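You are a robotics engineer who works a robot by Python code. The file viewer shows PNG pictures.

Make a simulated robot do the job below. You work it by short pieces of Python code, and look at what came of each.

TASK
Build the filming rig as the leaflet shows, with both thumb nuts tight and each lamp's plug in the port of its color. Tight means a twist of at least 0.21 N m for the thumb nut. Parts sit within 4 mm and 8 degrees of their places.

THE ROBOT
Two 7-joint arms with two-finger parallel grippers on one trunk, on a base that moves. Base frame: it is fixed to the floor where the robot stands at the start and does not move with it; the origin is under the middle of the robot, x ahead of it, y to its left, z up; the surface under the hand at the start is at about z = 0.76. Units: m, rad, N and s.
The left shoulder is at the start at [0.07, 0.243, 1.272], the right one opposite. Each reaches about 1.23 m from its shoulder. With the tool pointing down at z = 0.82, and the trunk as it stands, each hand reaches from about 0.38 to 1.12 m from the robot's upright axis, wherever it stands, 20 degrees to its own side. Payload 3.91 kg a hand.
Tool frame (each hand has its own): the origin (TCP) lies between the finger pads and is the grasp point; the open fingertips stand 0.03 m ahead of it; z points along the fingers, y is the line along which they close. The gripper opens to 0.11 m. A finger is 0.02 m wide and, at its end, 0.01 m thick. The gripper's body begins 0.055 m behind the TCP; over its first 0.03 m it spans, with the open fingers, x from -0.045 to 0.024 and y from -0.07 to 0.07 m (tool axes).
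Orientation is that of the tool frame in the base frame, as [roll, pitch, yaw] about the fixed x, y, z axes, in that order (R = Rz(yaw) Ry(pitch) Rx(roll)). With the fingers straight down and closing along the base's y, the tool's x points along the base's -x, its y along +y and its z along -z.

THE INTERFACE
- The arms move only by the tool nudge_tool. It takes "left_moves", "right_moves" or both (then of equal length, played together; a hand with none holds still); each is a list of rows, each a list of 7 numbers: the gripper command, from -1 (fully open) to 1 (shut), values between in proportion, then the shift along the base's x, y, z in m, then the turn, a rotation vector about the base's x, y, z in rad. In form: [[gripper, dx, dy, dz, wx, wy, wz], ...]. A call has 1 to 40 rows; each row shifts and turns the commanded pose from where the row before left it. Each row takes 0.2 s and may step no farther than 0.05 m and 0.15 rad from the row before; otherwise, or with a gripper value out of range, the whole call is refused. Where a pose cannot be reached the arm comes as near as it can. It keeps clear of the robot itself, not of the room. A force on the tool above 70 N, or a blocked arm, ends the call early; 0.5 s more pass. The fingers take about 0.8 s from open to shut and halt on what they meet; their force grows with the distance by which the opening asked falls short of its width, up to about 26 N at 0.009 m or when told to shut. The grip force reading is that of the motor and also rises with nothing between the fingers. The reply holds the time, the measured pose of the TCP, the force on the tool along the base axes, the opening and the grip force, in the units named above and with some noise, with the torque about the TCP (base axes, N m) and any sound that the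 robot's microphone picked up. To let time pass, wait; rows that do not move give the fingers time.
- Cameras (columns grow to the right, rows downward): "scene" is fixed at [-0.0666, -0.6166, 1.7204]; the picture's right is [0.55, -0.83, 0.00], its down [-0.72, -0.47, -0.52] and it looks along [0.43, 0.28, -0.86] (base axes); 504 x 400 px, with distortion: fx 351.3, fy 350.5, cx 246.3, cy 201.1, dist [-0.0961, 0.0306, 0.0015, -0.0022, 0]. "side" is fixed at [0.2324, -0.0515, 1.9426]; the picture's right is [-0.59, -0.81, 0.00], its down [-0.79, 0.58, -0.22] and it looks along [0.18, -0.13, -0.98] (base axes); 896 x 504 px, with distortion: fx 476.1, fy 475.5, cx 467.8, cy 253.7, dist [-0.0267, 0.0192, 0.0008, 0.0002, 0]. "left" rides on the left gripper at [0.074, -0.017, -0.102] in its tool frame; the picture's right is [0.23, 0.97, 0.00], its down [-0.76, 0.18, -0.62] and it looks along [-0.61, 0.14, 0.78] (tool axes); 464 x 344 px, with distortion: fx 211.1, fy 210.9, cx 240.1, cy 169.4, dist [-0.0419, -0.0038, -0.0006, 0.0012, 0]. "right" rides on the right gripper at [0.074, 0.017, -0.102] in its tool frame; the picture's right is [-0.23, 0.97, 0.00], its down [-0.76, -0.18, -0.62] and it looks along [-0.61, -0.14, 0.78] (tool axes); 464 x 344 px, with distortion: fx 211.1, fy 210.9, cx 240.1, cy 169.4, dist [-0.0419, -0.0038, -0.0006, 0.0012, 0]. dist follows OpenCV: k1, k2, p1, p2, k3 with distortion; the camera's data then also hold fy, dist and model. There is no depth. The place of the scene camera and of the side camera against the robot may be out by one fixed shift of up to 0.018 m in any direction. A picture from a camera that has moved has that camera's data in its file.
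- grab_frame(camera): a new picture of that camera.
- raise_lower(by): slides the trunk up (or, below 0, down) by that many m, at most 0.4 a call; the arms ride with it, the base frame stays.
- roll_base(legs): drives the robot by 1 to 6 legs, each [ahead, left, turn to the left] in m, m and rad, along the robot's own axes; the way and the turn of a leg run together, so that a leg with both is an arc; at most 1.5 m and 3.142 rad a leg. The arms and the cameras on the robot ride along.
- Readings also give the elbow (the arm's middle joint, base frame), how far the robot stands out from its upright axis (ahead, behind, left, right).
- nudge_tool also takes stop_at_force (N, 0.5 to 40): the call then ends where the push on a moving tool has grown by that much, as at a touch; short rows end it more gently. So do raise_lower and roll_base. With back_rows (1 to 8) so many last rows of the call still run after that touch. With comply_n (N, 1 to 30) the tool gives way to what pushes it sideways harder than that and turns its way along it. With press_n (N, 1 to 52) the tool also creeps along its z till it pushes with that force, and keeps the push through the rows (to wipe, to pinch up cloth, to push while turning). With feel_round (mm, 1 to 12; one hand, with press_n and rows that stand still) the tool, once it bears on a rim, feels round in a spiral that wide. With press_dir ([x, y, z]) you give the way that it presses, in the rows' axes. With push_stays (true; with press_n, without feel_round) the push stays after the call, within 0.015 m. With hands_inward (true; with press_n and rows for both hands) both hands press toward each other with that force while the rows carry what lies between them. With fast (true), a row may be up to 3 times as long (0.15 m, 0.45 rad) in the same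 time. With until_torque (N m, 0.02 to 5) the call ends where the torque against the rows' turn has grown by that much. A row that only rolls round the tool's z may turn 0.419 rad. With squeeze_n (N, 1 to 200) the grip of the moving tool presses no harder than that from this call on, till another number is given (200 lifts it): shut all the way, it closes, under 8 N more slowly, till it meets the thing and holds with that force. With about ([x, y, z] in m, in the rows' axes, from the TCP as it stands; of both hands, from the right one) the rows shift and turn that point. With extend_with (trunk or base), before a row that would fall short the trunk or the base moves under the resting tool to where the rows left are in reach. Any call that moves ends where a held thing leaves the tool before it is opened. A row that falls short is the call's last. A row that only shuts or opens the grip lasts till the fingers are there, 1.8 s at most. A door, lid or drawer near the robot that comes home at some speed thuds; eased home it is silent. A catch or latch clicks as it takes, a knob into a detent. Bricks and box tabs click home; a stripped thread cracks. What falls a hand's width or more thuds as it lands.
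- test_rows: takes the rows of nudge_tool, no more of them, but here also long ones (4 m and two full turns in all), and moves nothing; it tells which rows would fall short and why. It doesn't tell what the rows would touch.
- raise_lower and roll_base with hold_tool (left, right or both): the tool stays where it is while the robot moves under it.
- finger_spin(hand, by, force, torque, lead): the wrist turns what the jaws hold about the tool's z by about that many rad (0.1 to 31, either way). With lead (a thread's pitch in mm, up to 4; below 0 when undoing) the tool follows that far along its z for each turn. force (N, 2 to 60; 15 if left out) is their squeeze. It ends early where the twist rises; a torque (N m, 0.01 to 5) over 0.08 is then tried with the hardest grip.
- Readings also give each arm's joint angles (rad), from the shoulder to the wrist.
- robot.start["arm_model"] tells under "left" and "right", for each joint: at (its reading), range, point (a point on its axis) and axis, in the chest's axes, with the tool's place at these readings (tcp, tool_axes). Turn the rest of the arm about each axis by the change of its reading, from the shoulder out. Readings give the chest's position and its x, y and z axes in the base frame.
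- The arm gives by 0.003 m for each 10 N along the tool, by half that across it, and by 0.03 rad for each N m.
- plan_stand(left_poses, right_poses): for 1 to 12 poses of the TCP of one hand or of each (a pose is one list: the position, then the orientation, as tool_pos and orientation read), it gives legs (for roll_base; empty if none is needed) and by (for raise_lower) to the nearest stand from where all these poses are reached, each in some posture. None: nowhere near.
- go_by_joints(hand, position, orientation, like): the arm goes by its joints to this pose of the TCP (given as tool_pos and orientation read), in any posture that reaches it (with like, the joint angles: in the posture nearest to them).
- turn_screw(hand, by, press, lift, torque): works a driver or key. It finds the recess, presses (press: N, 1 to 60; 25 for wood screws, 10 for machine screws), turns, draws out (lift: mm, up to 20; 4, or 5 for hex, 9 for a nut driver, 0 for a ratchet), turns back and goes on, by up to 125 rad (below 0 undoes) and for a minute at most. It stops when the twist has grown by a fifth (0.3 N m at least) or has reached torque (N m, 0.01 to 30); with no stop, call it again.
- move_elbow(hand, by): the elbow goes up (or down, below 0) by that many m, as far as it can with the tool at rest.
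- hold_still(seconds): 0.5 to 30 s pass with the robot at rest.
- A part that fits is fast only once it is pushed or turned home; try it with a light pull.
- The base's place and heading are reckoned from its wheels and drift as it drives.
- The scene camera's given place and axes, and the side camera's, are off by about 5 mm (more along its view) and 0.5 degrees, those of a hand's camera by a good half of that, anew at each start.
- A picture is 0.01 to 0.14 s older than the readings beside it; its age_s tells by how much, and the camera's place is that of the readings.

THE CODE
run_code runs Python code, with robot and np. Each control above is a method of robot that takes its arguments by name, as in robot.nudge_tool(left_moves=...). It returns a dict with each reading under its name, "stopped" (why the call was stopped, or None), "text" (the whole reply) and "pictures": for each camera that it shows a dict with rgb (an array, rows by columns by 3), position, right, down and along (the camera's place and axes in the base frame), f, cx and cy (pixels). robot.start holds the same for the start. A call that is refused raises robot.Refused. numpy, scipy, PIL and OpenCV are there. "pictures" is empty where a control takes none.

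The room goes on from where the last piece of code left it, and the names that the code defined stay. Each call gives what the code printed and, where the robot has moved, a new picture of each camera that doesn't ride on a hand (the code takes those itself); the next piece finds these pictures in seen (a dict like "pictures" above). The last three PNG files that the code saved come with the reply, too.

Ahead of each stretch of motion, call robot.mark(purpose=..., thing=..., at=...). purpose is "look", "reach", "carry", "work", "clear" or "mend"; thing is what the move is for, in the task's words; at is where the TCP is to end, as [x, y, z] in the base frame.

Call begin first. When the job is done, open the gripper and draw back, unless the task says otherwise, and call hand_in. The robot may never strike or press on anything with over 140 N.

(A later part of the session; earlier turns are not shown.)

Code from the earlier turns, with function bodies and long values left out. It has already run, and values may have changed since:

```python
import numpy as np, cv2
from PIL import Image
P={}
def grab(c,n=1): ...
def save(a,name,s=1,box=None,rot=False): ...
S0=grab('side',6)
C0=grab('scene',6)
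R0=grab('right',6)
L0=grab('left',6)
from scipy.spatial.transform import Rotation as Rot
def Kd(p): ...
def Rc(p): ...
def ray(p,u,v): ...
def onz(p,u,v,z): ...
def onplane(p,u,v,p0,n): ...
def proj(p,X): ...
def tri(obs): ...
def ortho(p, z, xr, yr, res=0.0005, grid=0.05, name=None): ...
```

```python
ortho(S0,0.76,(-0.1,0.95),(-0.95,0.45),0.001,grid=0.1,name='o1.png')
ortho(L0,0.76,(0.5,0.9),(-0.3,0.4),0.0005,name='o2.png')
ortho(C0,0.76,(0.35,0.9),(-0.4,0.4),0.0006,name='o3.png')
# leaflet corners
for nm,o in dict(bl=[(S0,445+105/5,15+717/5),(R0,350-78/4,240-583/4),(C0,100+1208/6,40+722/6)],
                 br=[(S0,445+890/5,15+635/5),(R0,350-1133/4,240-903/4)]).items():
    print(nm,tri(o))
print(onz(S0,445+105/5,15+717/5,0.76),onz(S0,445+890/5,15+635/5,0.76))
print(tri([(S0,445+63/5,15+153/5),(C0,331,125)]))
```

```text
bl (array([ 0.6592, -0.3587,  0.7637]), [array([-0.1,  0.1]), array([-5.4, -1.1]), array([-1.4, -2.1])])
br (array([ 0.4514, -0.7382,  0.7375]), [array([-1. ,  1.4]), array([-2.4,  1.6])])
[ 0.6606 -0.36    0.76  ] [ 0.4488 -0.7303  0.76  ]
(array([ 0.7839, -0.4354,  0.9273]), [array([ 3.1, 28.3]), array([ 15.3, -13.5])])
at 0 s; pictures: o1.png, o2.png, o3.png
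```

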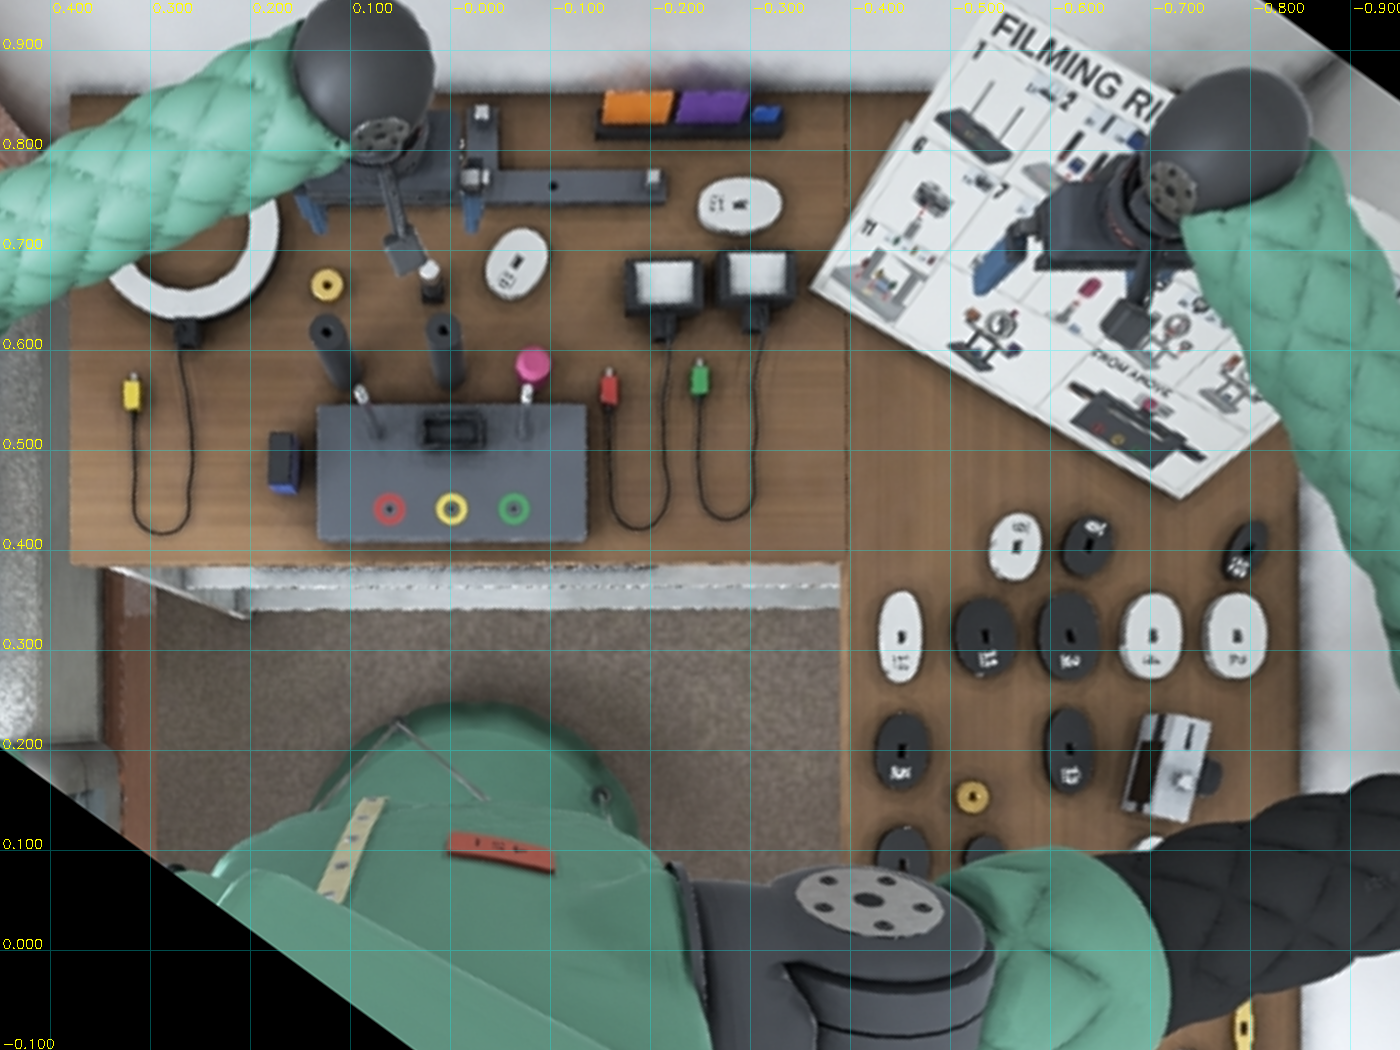

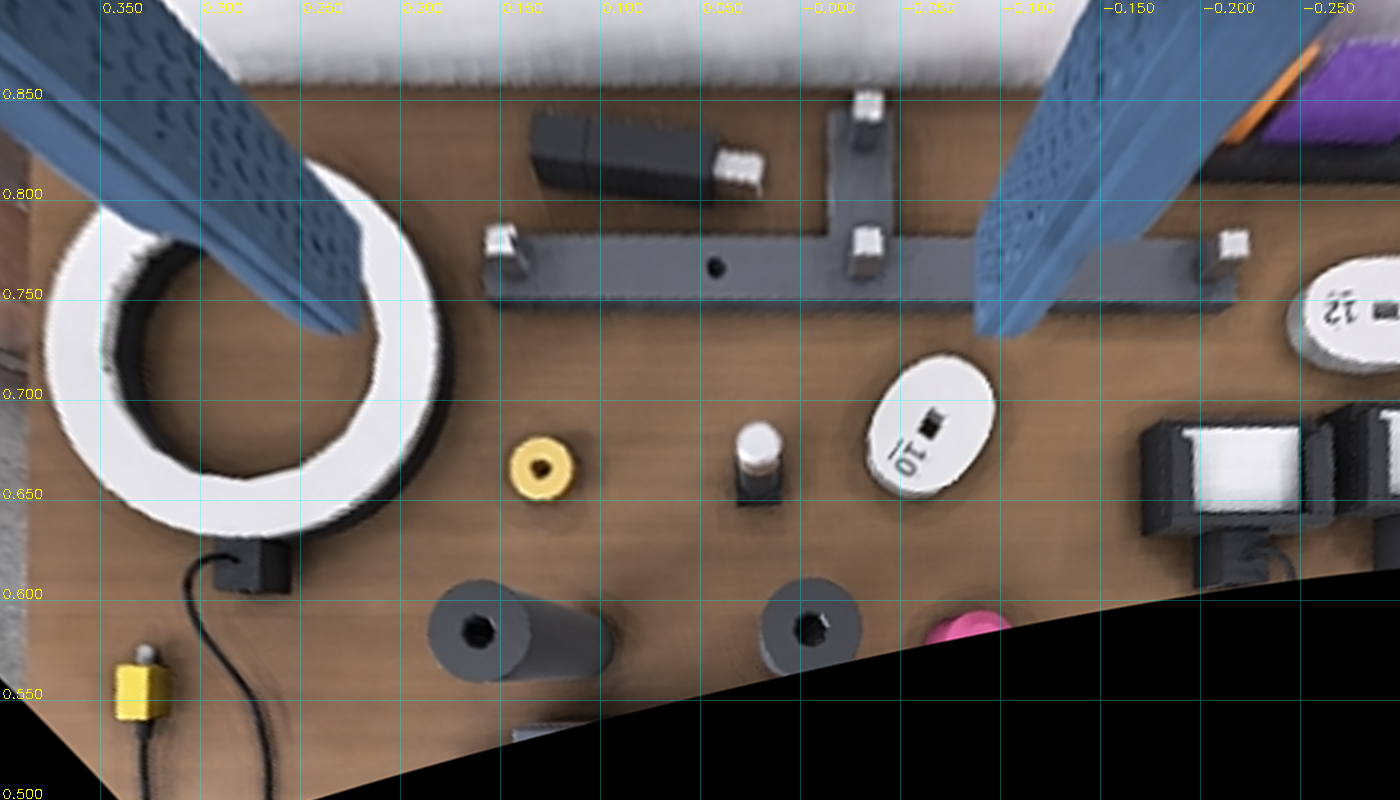

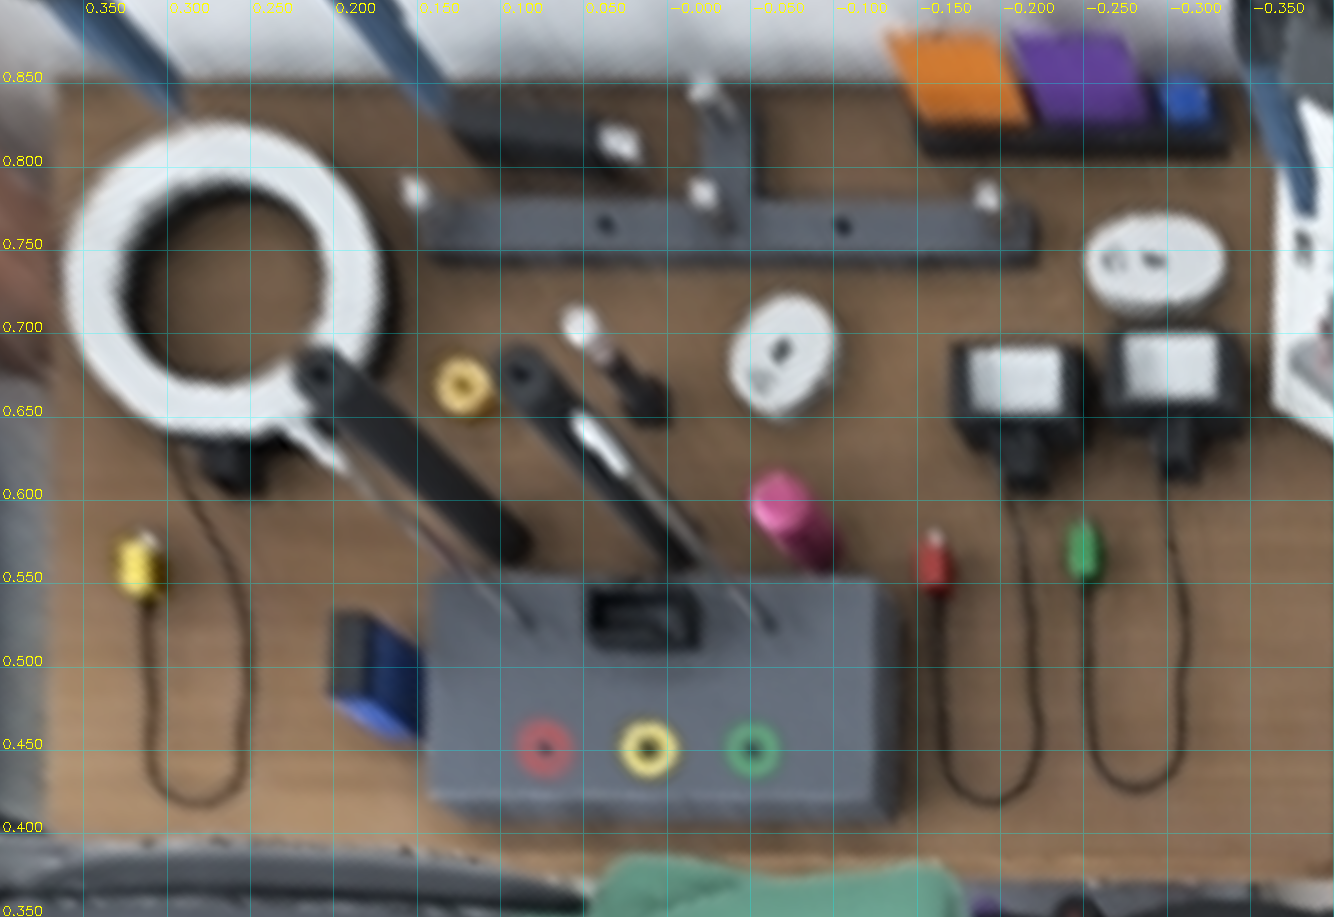

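```python
from scipy.optimize import least_squares
pts=np.array([[445+105/5,15+717/5],[445+890/5,15+635/5],[445+1007/5,15+57/5],[445+63/5,15+153/5]])
def leaf(x):
    o=np.array([x[0],x[1],0.762]); a=np.array([np.cos(x[2]),np.sin(x[2]),0]); h=np.array([-a[1],a[0],0]); b=h*np.cos(x[3])+np.array([0,0,np.sin(x[3])])
    return o,a,b,x[4],x[5]
def res(x):
    o,a,b,W,H=leaf(x); return (proj(S0,[o,o+a*W,o+a*W+b*H,o+b*H])-pts).ravel()
s=least_squares(res,[0.66,-0.36,-2.09,0.7,0.42,0.3]); print(s.x,s.fun); LF=leaf(s.x); print(LF)
o,a,b,W,H=LF; print(o+b*H,o+a*W+b*H)
def rect(p,name,res=0.0003,ur=None,vr=None,sharp=0):
    o,a,b,W,H=LF
    ur=ur or (-0.01,W+0.01); vr=vr or (-0.01,H+0.01)
    us=np.arange(ur[0],ur[1],res); vs=np.arange(vr[1],vr[0],-res)
    X=o+us[None,:,None]*a+vs[:,None,None]*b
    uv=proj(p,X).astype(np.float32)
    src=p['rgb']
    if sharp:
        f=src.astype(np.float32); src=np.clip(f+sharp*(f-cv2.GaussianBlur(f,(0,0),1.2)),0,255).astype(np.uint8)
    im=cv2.remap(src,uv[...,0],uv[...,1],cv2.INTER_LANCZOS4); Image.fromarray(im).save(name)
rect(R0,'a.png',sharp=1.5); rect(S0,'b.png')
```

```text
[ 0.6592 -0.3593 -2.0875  1.0328  0.4258  0.3029] [ 0.0675  0.2083 -0.0281 -0.2152  0.0244  0.2041 -0.0575 -0.1982]
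(array([ 0.6592, -0.3593,  0.762 ]), array([-0.494 , -0.8694,  0.    ]), array([ 0.4455, -0.2532,  0.8587]), np.float64(0.4258232268615295), np.float64(0.3029343534616189))
[ 0.7942 -0.436   1.0221] [ 0.5838 -0.8062  1.0221]
at 0 s; pictures: a.png, b.png
```

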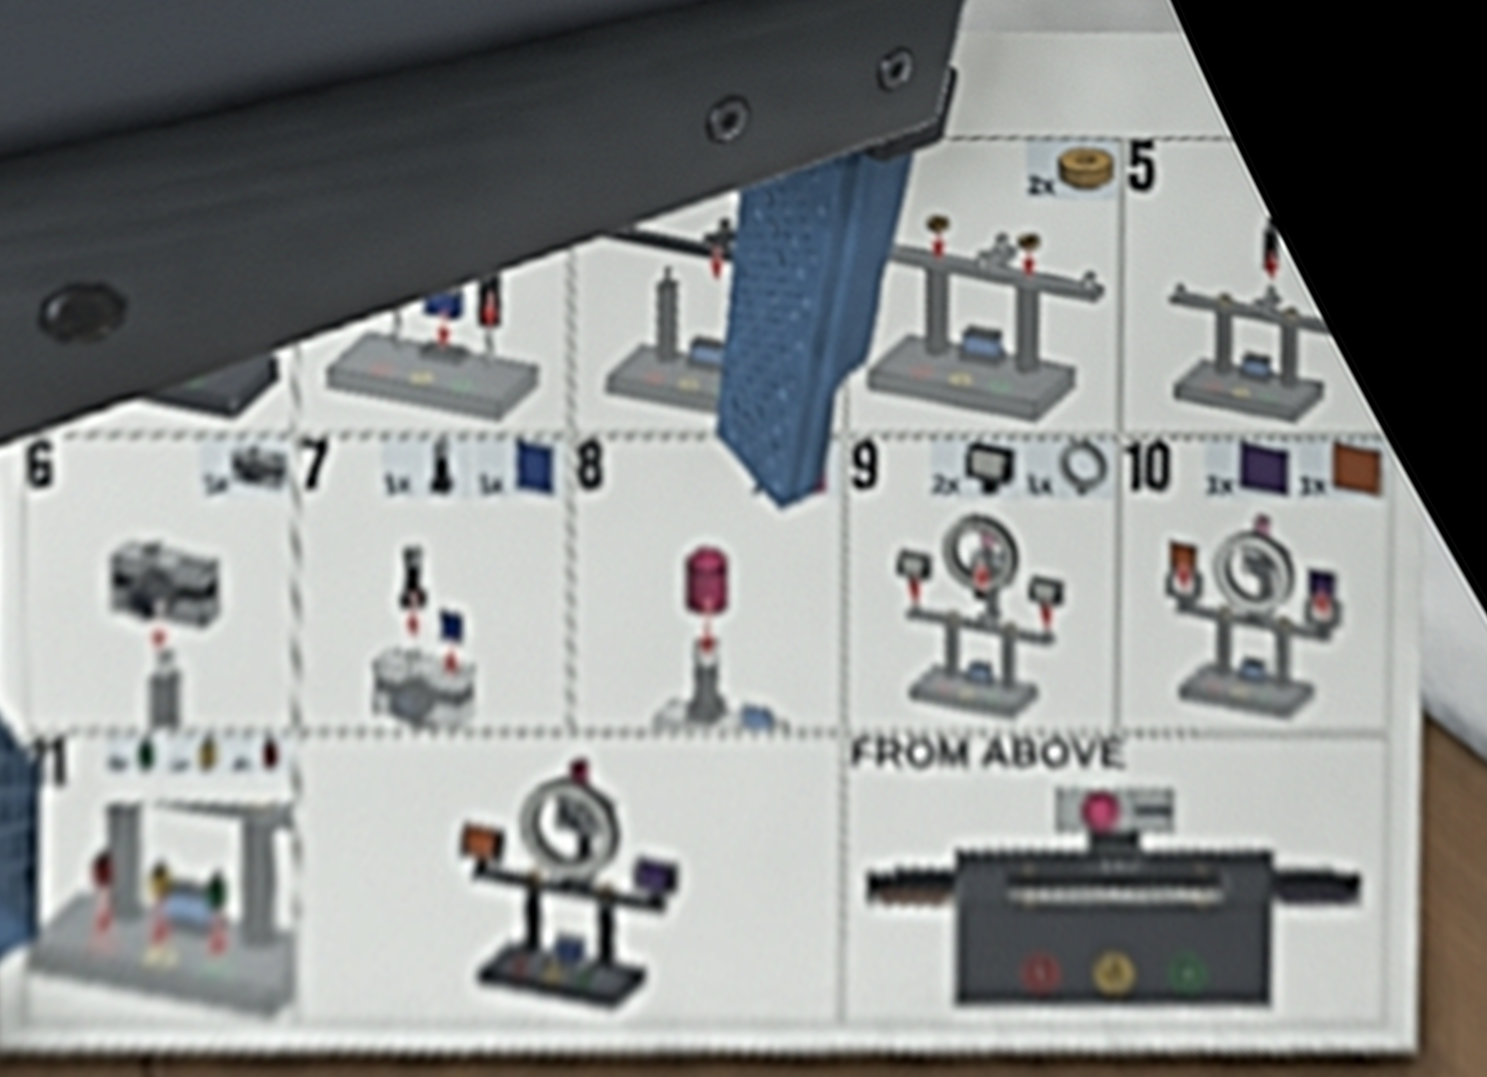

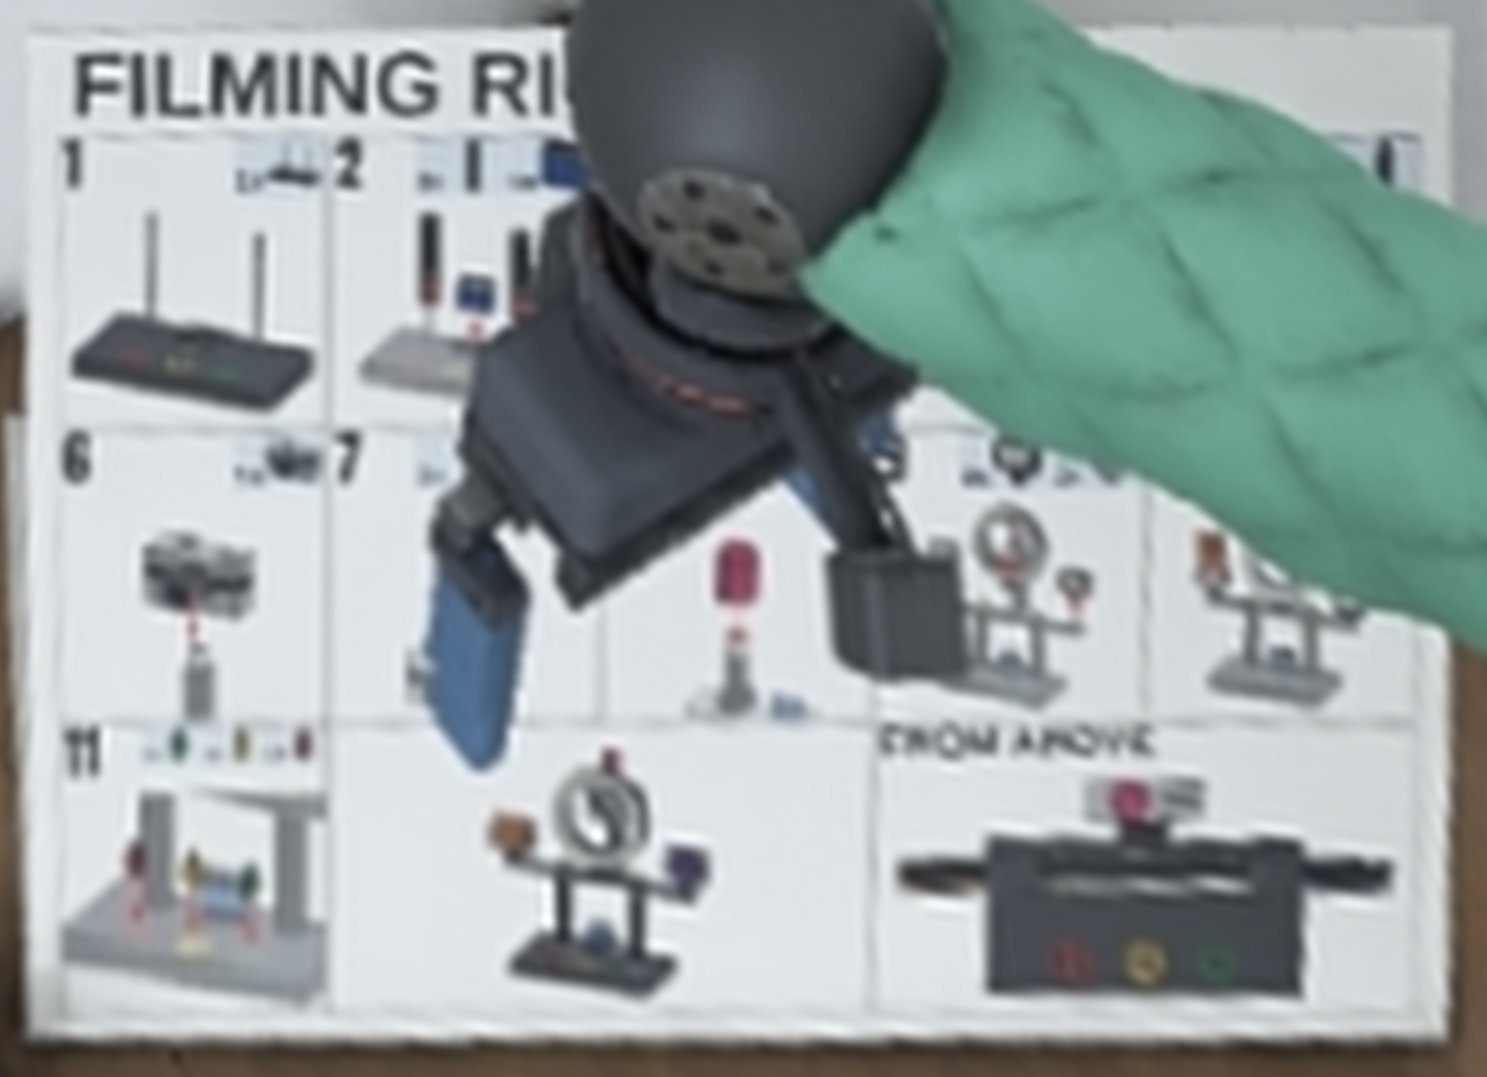

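```python
def crop(p,box,s,name=None,marks=None,lines=None,gamma=1.0,tick=10,rot=False):
    a=p['rgb']; x0,y0,x1,y1=[int(round(v)) for v in box]
    us=x0+(np.arange(int((x1-x0)*s))+0.5)/s-0.5; vs=y0+(np.arange(int((y1-y0)*s))+0.5)/s-0.5
    U,V=np.meshgrid(us.astype(np.float32),vs.astype(np.float32))
    im=cv2.remap(a,U,V,cv2.INTER_CUBIC)
    if gamma!=1: im=(255*(im/255.)**gamma).astype(np.uint8)
    im=np.ascontiguousarray(im)
    T=lambda uv:(np.array(uv,float)-[x0,y0]+0.5)*s-0.5
    for L in (lines or []):
        q=T(proj(p,L)); 
        if np.abs(q).max()<2e4: cv2.polylines(im,[np.round(q*16).astype(np.int32)],False,(0,255,0),1,cv2.LINE_AA,4)
    for m in (marks or []):
        q=T(proj(p,m) if len(m)==3 else m); cv2.drawMarker(im,(int(round(q[0])),int(round(q[1]))),(255,0,0),0,9,1)
    if tick:
        for u in range((x0//tick+1)*tick,x1,tick):
            j=int(round(T([u,0])[0])); cv2.line(im,(j,0),(j,7),(255,255,0),1); cv2.putText(im,str(u),(j-12,19),0,0.38,(255,255,0),1)
        for v in range((y0//tick+1)*tick,y1,tick):
            i=int(round(T([0,v])[1])); cv2.line(im,(0,i),(7,i),(255,255,0),1); cv2.putText(im,str(v),(9,i+4),0,0.38,(255,255,0),1)
    if name: Image.fromarray(im).save(name)
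    return im
def px(box,s,x,y): return (box[0]+(x+0.5)/s-0.5, box[1]+(y+0.5)/s-0.5)
s_=lambda x,y:(S0,)+px((220,90),4.5,x,y)
c_=lambda x,y:(C0,)+px((100,40),6,x,y)
l_=lambda x,y:(L0,)+px((0,0),2.5,x,y)
OB=dict(
 tubeL=[s_(458,842),c_(459,327),l_(824,118)],
 tubeR=[s_(629,720),c_(603,396),l_(548,42)],
 nut1=[s_(414,775),c_(553,383),l_(726,238)],
 mic=[s_(551,651),c_(675,390),l_(564,216)],
 pegR=[s_(781,313),c_(1061,470),l_(216,285)],
 pegB=[s_(480,391),c_(891,309),l_(461,405)],
 pegC=[c_(838,363),l_(467,334)],
 pegL=[c_(627,265),l_(698,380)],
 holeL=[c_(748,346),l_(570,340)],
 holeR=[s_(651,418),c_(931,432)],
 d10=[s_(672,553),c_(817,481),l_(430,204)],
 d12=[s_(930,268),c_(1173,576),l_(96,220)],
 portR=[s_(728,1031),c_(391,631)],portY=[s_(820,963),c_(472,676)],portG=[s_(912,897),c_(555,722)],
 rodL=[s_(565,889),c_(410,343)],rodR=[s_(810,714),c_(621,444)],
 pink=[s_(793,674),c_(729,570)],
 bat=[s_(513,1066),c_(305,492)],
 plugY=[s_(219,1140),c_(215,371),l_(1086,146)],
 plugR=[s_(928,632),c_(819,680)],plugG=[s_(1047,531),c_(958,738)],
 lampR=[s_(897,434),c_(993,589),l_(172,112)],lampG=[s_(1018,337),c_(1138,650)],
 b1=[s_(649,1147),c_(273,610)],b2=[s_(1046,860),c_(626,806)],b3=[s_(909,680),c_(765,665)],b4=[s_(519,960),c_(418,478)],
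 tang=[c_(800,308),l_(545,390)],
)
for k,o in OB.items():
    X,r=tri(o); print(k,X,np.array(r).ravel())
crop(S0,(480,0,700,60),6,'a.png'); crop(C0,(380,60,504,300),4,'b.png')
crop(L0,(150,110,340,200),7,'c.png',gamma=0.7)
```

```text
tubeL [0.5793 0.1065 0.883 ] [-0.6 -0.3 -1.3 -0.2 -5.3  0.1]
tubeR [0.5809 0.0014 0.8799] [ 0.  -0.2 -0.9  0.3 -2.4  2.2]
nut1 [0.6668 0.1253 0.7594] [-0.8  0.  -0.9  0.  -2.7 -0.1]
mic [0.6628 0.0187 0.8092] [-0.4 -0.3 -0.8  0.5 -1.8  1. ]
pegR [ 0.7639 -0.2006  0.7818] [ 0.5 -0.2  0.  -0.3  0.8 -0.3]
pegB [ 0.8317 -0.0316  0.7763] [-0.2 -0.4 -0.  -0.1  0.1 -0.8]
pegC [ 0.7692 -0.0319  0.7762] [-0.1  0.2 -0.1  0.3]
pegL [0.7766 0.1462 0.767 ] [-0.5  0.3 -0.9  0.9]
holeL [0.7724 0.043  0.7503] [-0.2  0.2 -0.3  0.4]
holeR [ 0.7672 -0.1038  0.7561] [-0.  -0.3 -0.2  0.1]
d10 [ 0.6905 -0.0672  0.7557] [-0.2 -0.2 -0.4  0.4 -0.7  0.7]
d12 [ 0.745  -0.2918  0.7594] [ 0.6 -0.2 -0.1 -0.2  0.9  0.2]
portR [0.4381 0.058  0.7812] [-0.1 -0.5 -0.3  0.2]
portY [ 0.4388 -0.0027  0.7805] [-0.1 -0.3 -0.2  0.1]
portG [ 0.4384 -0.0637  0.7814] [-0.  -0.2 -0.1  0.1]
rodL [0.5115 0.0677 0.94  ] [-0.1 -0.7 -0.4  0.2]
rodR [ 0.5124 -0.0739  0.9409] [-0.1 -0.5 -0.3  0.2]
pink [ 0.5796 -0.0825  0.7871] [-0.  -0.4 -0.2  0.2]
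bat [0.4856 0.16   0.7982] [ 0.   0.3  0.2 -0. ]
plugY [0.5547 0.3168 0.7667] [-0.3 -0.  -0.9 -0.9 -3.6 -1.3]
plugR [ 0.5621 -0.1591  0.7563] [-0.   0.2  0.2 -0. ]
plugG [ 0.5707 -0.2497  0.7568] [-0.   0.3  0.2 -0.1]
lampR [ 0.6633 -0.213   0.774 ] [ 0.9  0.4 -0.3 -0.   0.4  1.9]
lampG [ 0.6768 -0.3056  0.7654] [-0.  -0.2 -0.1  0.1]
b1 [0.4119 0.1265 0.7822] [-0.1 -0.6 -0.4  0.2]
b2 [ 0.4111 -0.1346  0.7864] [-0.1 -0.4 -0.2  0.2]
b3 [ 0.5425 -0.1337  0.7719] [-0.  -0.4 -0.2  0.2]
b4 [0.5404 0.1278 0.778 ] [-0.1 -1.5 -0.9  0.5]
tang [0.8189 0.032  0.7552] [ 0.1 -0.   0.1 -0.1]
at 0 s; pictures: a.png, b.png, c.png
```

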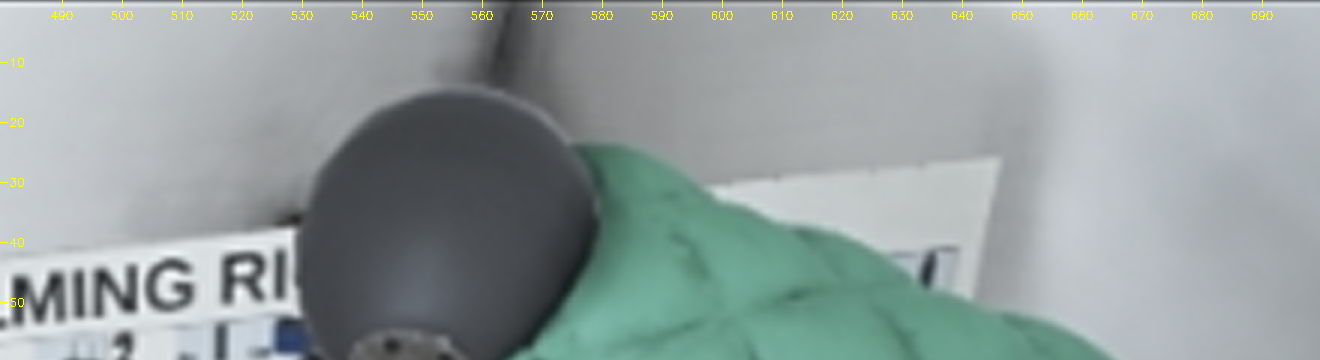

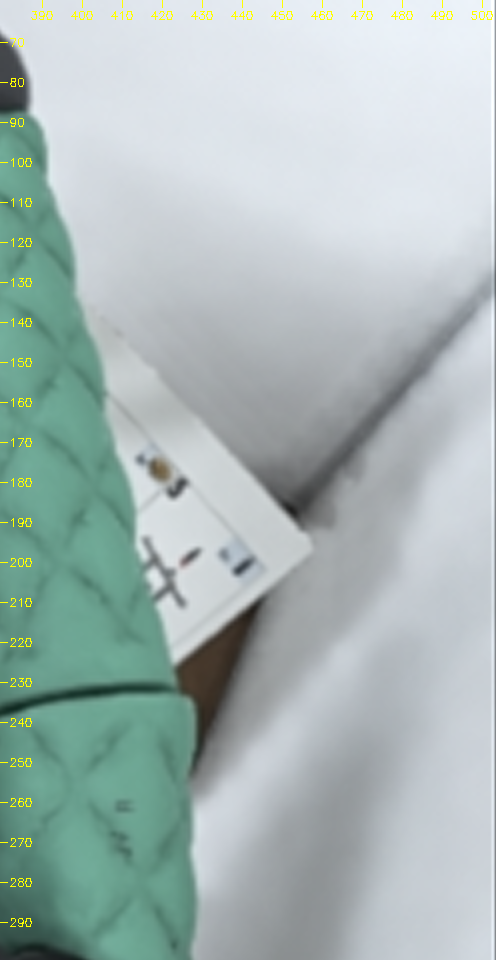

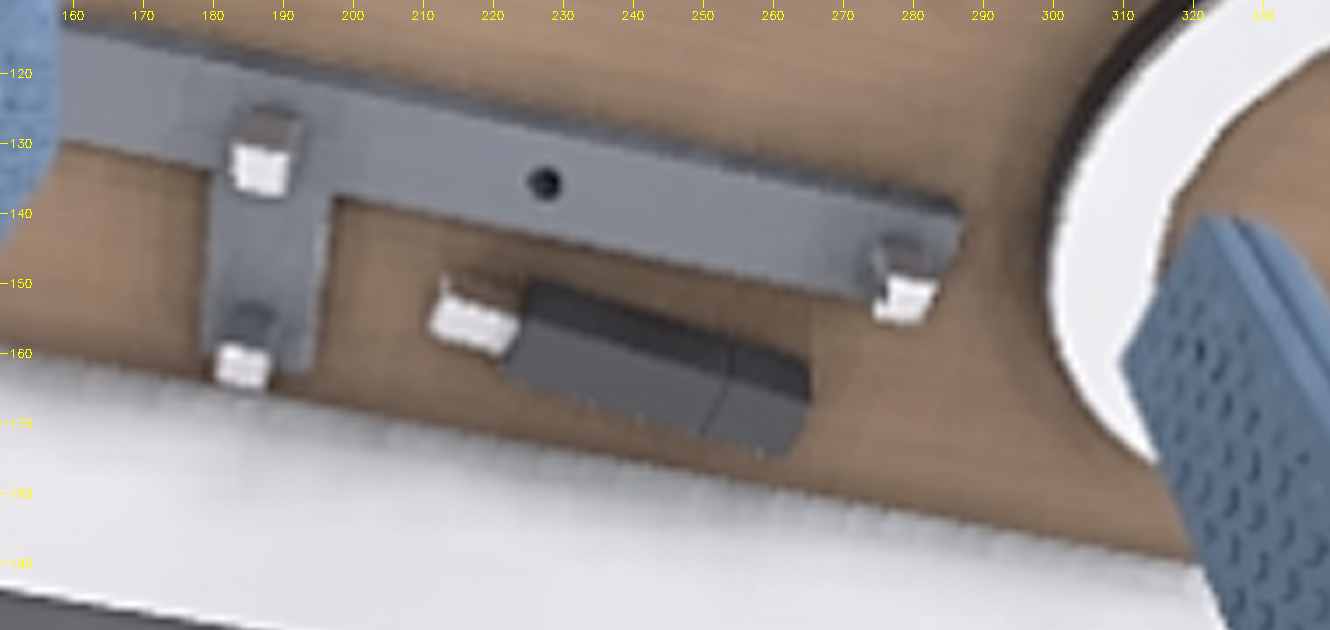

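```python
def vline(obs):
    A=[];b=[]
    for p,u,v in obs:
        r=ray(p,u,v); n=np.array([-r[1],r[0]]); n/=np.linalg.norm(n); A.append(n); b.append(n@p['position'][:2])
    return np.linalg.lstsq(np.array(A),np.array(b),rcond=None)[0],np.array(A),np.array(b)
print(vline([(S0,565.5,2),(S0,562,12),(C0,502,127.5),(C0,457,184)]))
for z in (0.745,0.75,0.76):
    print(z,onz(S0,*px((220,90),4.5,600,280),z),onz(L0,*px((150,110),7,600,455),z),onz(S0,*px((550,120),6,900,285),z))
crop(S0,(0,130,330,420),4,'a.png')
crop(C0,(60,0,330,130),5,'b.png')
crop(R0,(330,0,464,200),5,'c.png',gamma=0.7)
```

```text
(array([ 0.8634, -0.8543]), array([[0.7869, 0.6171],
       [0.7855, 0.6188],
       [0.2426, 0.9701],
       [0.2528, 0.9675]]), array([ 0.1511,  0.1507, -0.6143, -0.6134]))
0.745 [ 0.8639 -0.1279  0.745 ] [0.869  0.0797 0.745 ] [ 0.2728 -0.8592  0.745 ]
0.75 [ 0.8613 -0.1276  0.75  ] [0.8649 0.0789 0.75  ] [ 0.2726 -0.8558  0.75  ]
0.76 [ 0.856  -0.1269  0.76  ] [0.8567 0.0772 0.76  ] [ 0.2723 -0.8491  0.76  ]
at 0 s; pictures: a.png, b.png, c.png
```

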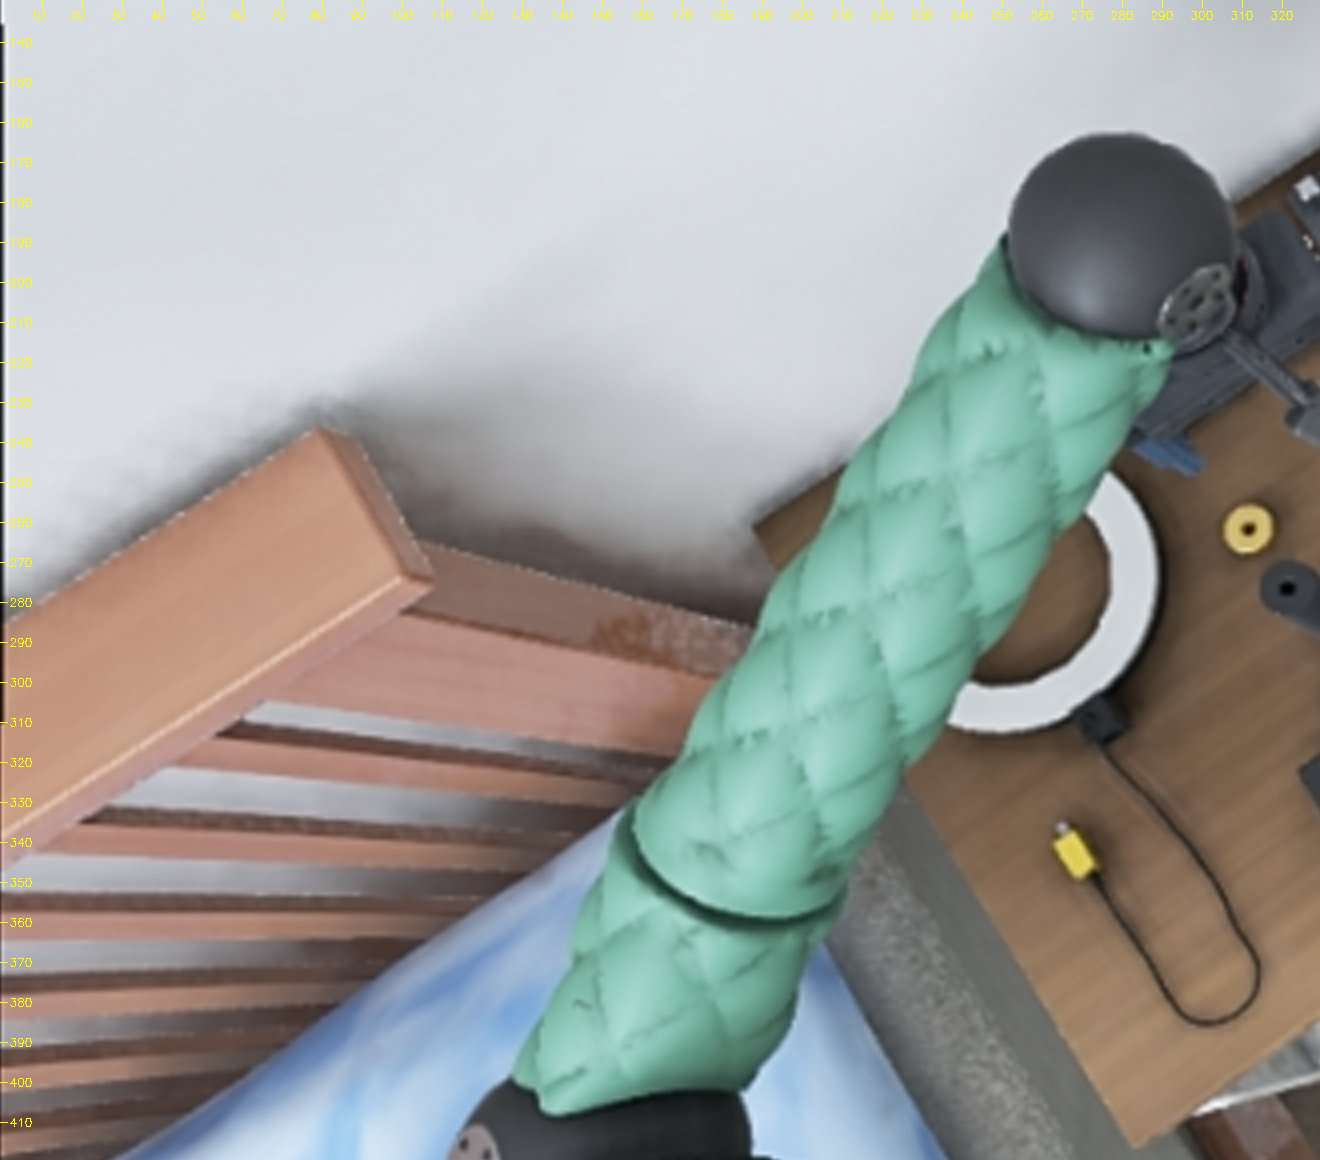

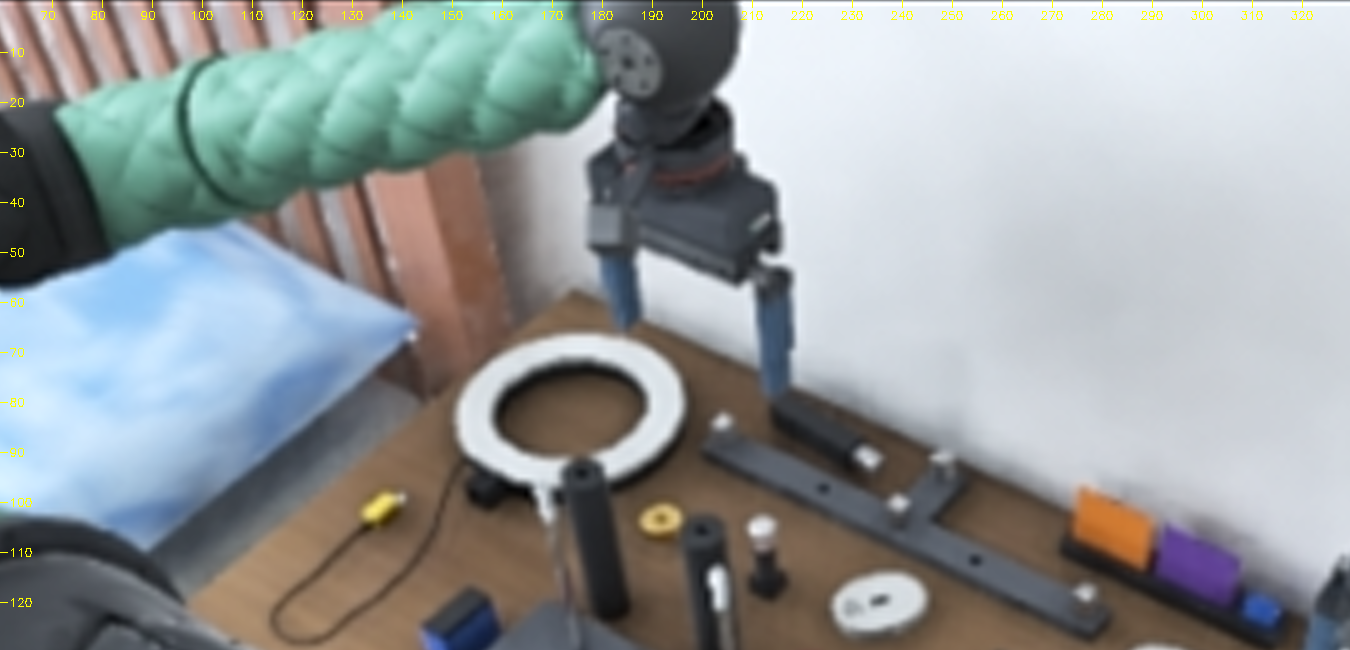

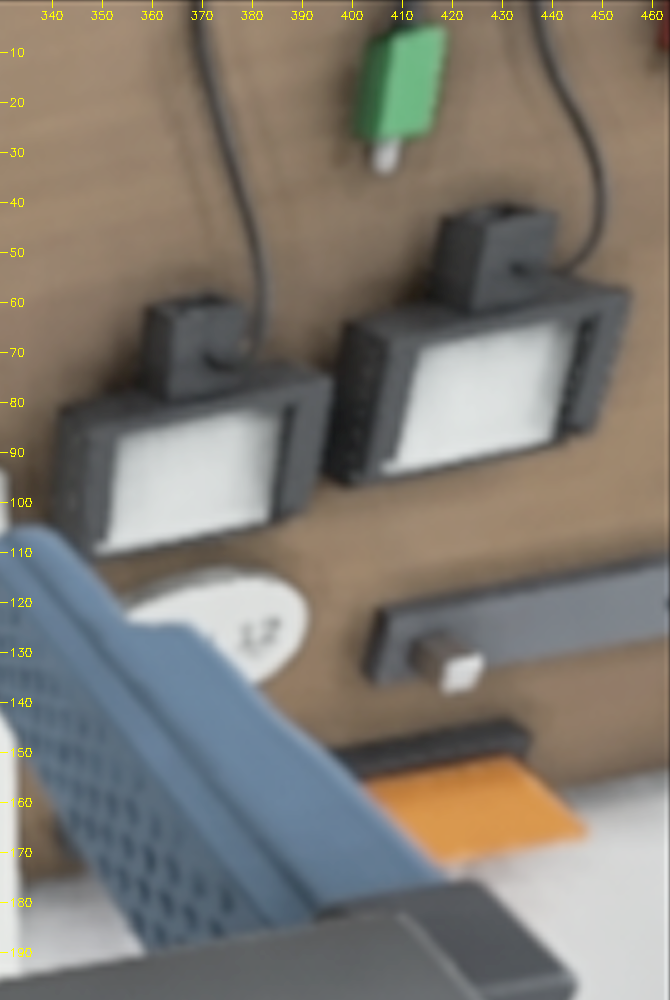

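```python
for i in range(4):
    r=robot.grab_frame(camera='left'); p=r['pictures']['left']
    print(r.keys() if i==0 else '',r.get('t'),r.get('left_tool_pos'),r.get('left_orientation'),p['position'],p['along'],p['age_s'])
print(r['text'])
AM=robot.start['arm_model']
def fk(h,q,chest=None):
    m=AM[h]; R=np.eye(3); t=np.zeros(3); pts=[]; ax=[]
    for i in range(7):
        a=np.array(m['axis'][i]); a=a/np.linalg.norm(a); c=np.array(m['point'][i])
        pts.append(R@c+t); ax.append(R@a)
        Ri=Rot.from_rotvec(a*(q[i]-m['at'][i])).as_matrix()
        t=R@(c-Ri@c)+t; R=R@Ri
    P=R@np.array(m['tcp'])+t; RT=R@np.array(m['tool_axes']).T
    cp,cR=chest if chest is not None else CH
    return cR@P+cp, cR@RT, np.array(pts)@cR.T+cp, np.array(ax)@cR.T
CH=(np.array(robot.start['chest position']),np.array(robot.start['chest axes']).T)
for h in ('left','right'):
    P_,R_,pts,ax=fk(h,robot.start[h+'_joint angles']); print(P_,robot.start[h+'_tool_pos']); print(R_); print(pts)
t=robot.test_rows(left_moves=[[-0.5,-0.15,0.16,-0.02,0,0,-1.57],[-0.5,0,-0.04,-0.19,-0.785,0,0]])
print(t)
```

```text
dict_keys(['stopped', 'text', 'taken', 'pictures']) None None None [0.5668 0.02   1.1131] [ 0.6062  0.1423 -0.7826] 0.105
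 None None None [0.5668 0.02   1.1131] [ 0.6062  0.1423 -0.7826] 0.105
 None None None [0.5668 0.02   1.1131] [ 0.6062  0.1423 -0.7826] 0.105
 None None None [0.5668 0.02   1.1131] [ 0.6062  0.1423 -0.7826] 0.105
taken
[0.6334 0.04   1.0145] [0.6397, 0.0368, 1.0095]
[[-1.     -0.001   0.0064]
 [-0.001   1.     -0.0007]
 [-0.0064 -0.0007 -1.    ]]
[[0.0711 0.157  1.2718]
 [0.0711 0.2437 1.2717]
 [0.1897 0.3248 1.1964]
 [0.4899 0.4862 1.0275]
 [0.5592 0.3457 1.0759]
 [0.6321 0.0402 1.2045]
 [0.6325 0.0401 1.1495]]
[ 0.5772 -0.4848  1.0281] [0.5833, -0.4886, 1.0211]
[[-1.      0.0009  0.0074]
 [ 0.001   1.     -0.0031]
 [-0.0074 -0.0031 -1.    ]]
[[ 0.0711 -0.1547  1.2718]
 [ 0.0711 -0.2413  1.2717]
 [ 0.0883 -0.3958  1.2252]
 [ 0.1651 -0.7529  1.1191]
 [ 0.3125 -0.6858  1.1457]
 [ 0.5758 -0.4842  1.2182]
 [ 0.5762 -0.4844  1.1632]]
{'stopped': None, 'text': 'every row is in reach', 'every row is in reach': '', 'pictures': {}}
at 0 s; pictures: scene, side
```

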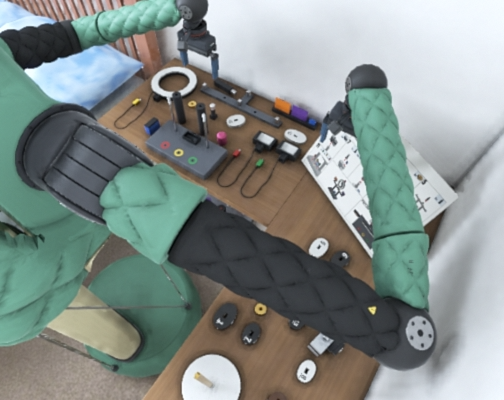

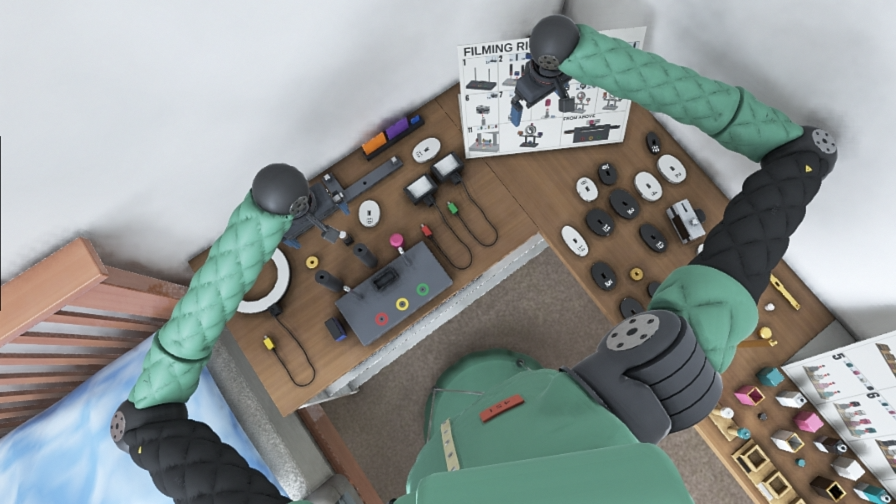

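```python
def Rx(a): return Rot.from_rotvec([np.radians(a),0,0]).as_matrix()
def Ry(a): return Rot.from_rotvec([0,np.radians(a),0]).as_matrix()
def Rz(a): return Rot.from_rotvec([0,0,np.radians(a)]).as_matrix()
D0=np.diag([-1.,1,-1])
def ORI(yaw=0,tilt=0,roll=0): return Rz(yaw)@Ry(-tilt)@Rx(roll)@D0   # tilt>0: fingers point forward
def rv(R): return Rot.from_matrix(R).as_rotvec()
def eul(R): return list(Rot.from_matrix(R).as_euler('xyz'))
def jac(h,q):
    P,R,pts,ax=fk(h,q); return P,R,np.vstack([np.cross(ax,P-pts).T,ax.T]),pts
def ik(h,q,P1,R1,it=60):
    q=np.array(q,float); lo,hi=np.array(AM[h]['range']).T
    for i in range(it):
        P,R,J,pts=jac(h,q); e=np.r_[P1-P,rv(R1@R.T)]
        if np.linalg.norm(e)<1e-5: break
        dq=J.T@np.linalg.solve(J@J.T+1e-4*np.eye(6),e); m=np.abs(dq).max()
        q=np.clip(q+dq*min(1,0.2/m),lo,hi)
    return q,np.linalg.norm(e)
def postures(h,P1,R1,n=150,seed=0,show=True):
    rng=np.random.default_rng(seed); lo,hi=np.array(AM[h]['range']).T; out=[]
    for i in range(n):
        q,e=ik(h,rng.uniform(lo,hi),np.array(P1,float),R1)
        if e<1e-3:
            el=fk(h,q)[2][3]; mg=np.minimum(q-lo,hi-q).min()
            if all(np.abs(q-o[0]).max()>0.3 for o in out): out.append((q,el,mg))
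    out.sort(key=lambda o:o[1][2])
    if show:
        for q,el,mg in out: print(np.round(q,2),np.round(el,3),round(mg,2))
    return out
print(onz(S0,837,143,1.12),onz(S0,824,141,1.17))
print('nut',onz(S0,*px((550,120),6,520,922),0.76),tri([(S0,)+px((550,120),6,520,922),(C0,)+px((190,220),6,425,533)]))
print('cam',tri([(S0,)+px((550,120),6,872,610),(C0,)+px((190,220),6,818,712)]))
print('nut'); postures('right',[0.15,-0.52,0.79],ORI(-90),60)
print('cam'); postures('right',[0.18,-0.69,0.81],ORI(-90),60);
```

```text
[ 0.1425 -0.8502  1.12  ] [ 0.1643 -0.7858  1.17  ]
nut [ 0.1541 -0.5227  0.76  ] (array([ 0.1528, -0.5197,  0.7649]), [array([0.1, 0.8]), array([ 0.6, -0.3])])
cam (array([ 0.1681, -0.7014,  0.8166]), [array([0. , 1.4]), array([ 1.2, -0.6])])
nut
[-0.55 -0.13  0.94  2.48  0.41 -2.01  0.86] [-0.193 -0.203  0.8  ] 0.0
[ 0.51 -0.38  1.77  2.48 -0.46 -1.97 -0.39] [ 0.315 -0.077  0.816] 0.03
[ 0.8  -0.28  2.    2.48  2.51  1.8   2.47] [ 0.441 -0.122  0.894] 0.04
[-1.01  0.31  0.69  2.48  0.73 -1.63  1.44] [-0.343 -0.431  0.977] 0.04
[-1.04  0.35  0.68  2.48 -2.4   1.6  -1.66] [-0.346 -0.45   0.995] 0.04
[ 1.19 -0.04  2.27  2.48  2.36  1.49  2.1 ] [ 0.565 -0.249  1.049] 0.04
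[ 1.23 -0.    2.3   2.48 -0.79 -1.44 -1.09] [ 0.573 -0.268  1.069] 0.04
[ 1.91  2.57 -2.51  2.48  0.8  -1.39  1.7 ] [-0.336 -0.554  1.097] 0.0
[ 1.91  2.57 -2.51  2.48 -2.34  1.39 -1.45] [-0.336 -0.554  1.097] 0.0
[1.61 0.4  2.48 2.48 2.36 1.02 1.62] [ 0.561 -0.474  1.262] 0.04
[ 1.65  0.44  2.49  2.48 -0.77 -0.98 -1.57] [ 0.551 -0.494  1.279] 0.04
[ 1.37  2.1  -2.38  2.48  0.75 -0.94  2.18] [-0.182 -0.72   1.297] 0.04
[1.85 0.67 2.51 2.48 2.49 0.78 1.27] [ 0.473 -0.595  1.355] 0.04
[ 1.87  0.69  2.51  2.48 -0.64 -0.77 -1.9 ] [ 0.465 -0.604  1.36 ] 0.04
[ 0.79  1.93 -1.99  2.48  0.61 -0.74  2.51] [-0.05  -0.76   1.371] 0.04
[ 0.1   1.89 -1.44  2.48  0.4  -0.62  2.85] [ 0.062 -0.766  1.407] 0.04
[ 0.    1.9  -1.36  2.48 -2.78  0.6  -0.23] [ 0.079 -0.765  1.411] 0.04
[ 2.97  1.23  1.92  2.48 -2.86  0.58 -0.12] [ 0.11  -0.762  1.416] 0.0
[2.22 0.99 2.42 2.48 2.86 0.58 0.67] [ 0.309 -0.706  1.417] 0.0
[-0.92  2.15 -0.72  2.48  2.86  0.58  0.67] [ 0.309 -0.706  1.417] 0.0
[-0.5   1.98 -0.98  2.48  0.1  -0.56 -3.  ] [ 0.179 -0.75   1.423] 0.0
[ 2.42  1.09  2.31  2.48 -0.08 -0.56 -2.76] [ 0.239 -0.734  1.424] 0.04
cam
[ 0.58 -0.03  1.7   2.21 -0.64 -2.01 -0.45] [ 0.364 -0.262  0.816] 0.0
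[-0.56  0.24  1.03  2.21 -2.48  1.99 -2.19] [-0.187 -0.4    0.822] 0.01
[0.87 0.03 1.87 2.21 2.29 1.79 2.44] [ 0.475 -0.295  0.914] 0.21
[-0.8   0.39  0.94  2.21  0.86 -1.79  1.18] [-0.265 -0.476  0.917] 0.22
[-0.88  0.45  0.92  2.21 -2.23  1.71 -1.9 ] [-0.281 -0.501  0.952] 0.27
[ 2.07  2.57 -2.25  2.21  1.01 -1.53  1.37] [-0.302 -0.56   1.041] 0.0
[ 2.07  2.57 -2.25  2.21 -2.13  1.53 -1.77] [-0.302 -0.56   1.041] 0.0
[ 1.18  0.16  2.05  2.21 -1.02 -1.5  -0.91] [ 0.554 -0.362  1.056] 0.31
[-1.13  0.61  0.88  2.21  1.03 -1.47  1.4 ] [-0.303 -0.576  1.067] 0.03
[1.38 0.27 2.13 2.21 2.04 1.29 2.11] [ 0.57  -0.416  1.153] 0.31
[ 1.64  2.3  -2.22  2.21 -1.99  1.13 -1.56] [-0.266 -0.663  1.226] 0.26
[ 1.3   2.16 -2.1   2.21  1.19 -0.89  1.71] [-0.199 -0.708  1.326] 0.31
[ 1.88  0.61  2.26  2.21 -1.21 -0.74 -1.31] [ 0.486 -0.573  1.378] 0.31
[1.88 0.61 2.26 2.21 1.93 0.73 1.83] [ 0.485 -0.575  1.38 ] 0.31
[ 0.64  2.04 -1.73  2.21  1.19 -0.53  1.92] [-0.059 -0.741  1.437] 0.31
[2.3  0.86 2.21 2.21 2.05 0.34 1.48] [ 0.332 -0.67   1.477] 0.31
[-0.83  2.28 -0.93  2.21  2.06  0.34  1.48] [ 0.33  -0.671  1.477] 0.28
[ 2.44  0.92  2.17  2.21 -0.93 -0.24 -1.87] [ 0.282 -0.69   1.49 ] 0.31
[ 2.82  1.04  1.99  2.21  0.35 -0.14  3.  ] [ 0.162 -0.725  1.499] 0.0
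[-0.32  2.1  -1.15  2.21  0.35 -0.14  3.  ] [ 0.162 -0.725  1.499] 0.0
[2.66 1.   2.07 2.21 2.81 0.14 0.59] [ 0.21  -0.713  1.499] 0.05
[-0.48  2.14 -1.07  2.21 -0.3  -0.14 -2.58] [ 0.208 -0.714  1.499] 0.31
[-0.47  2.14 -1.07  2.21  2.86  0.14  0.54] [ 0.206 -0.714  1.499] 0.0
[ 2.8   1.04  2.    2.21 -2.86  0.14 -0.06] [ 0.168 -0.724  1.499] 0.0
[-0.34  2.11 -1.14  2.21 -2.86  0.14 -0.06] [ 0.168 -0.724  1.499] 0.0
[-0.38  2.12 -1.12  2.21  0.09 -0.14 -3.  ] [ 0.181 -0.721  1.5  ] 0.0
[ 2.74  1.02  2.03  2.21  0.03 -0.13 -2.94] [ 0.185 -0.72   1.5  ] 0.06
at 0 s; pictures: none, as the robot has not moved
```

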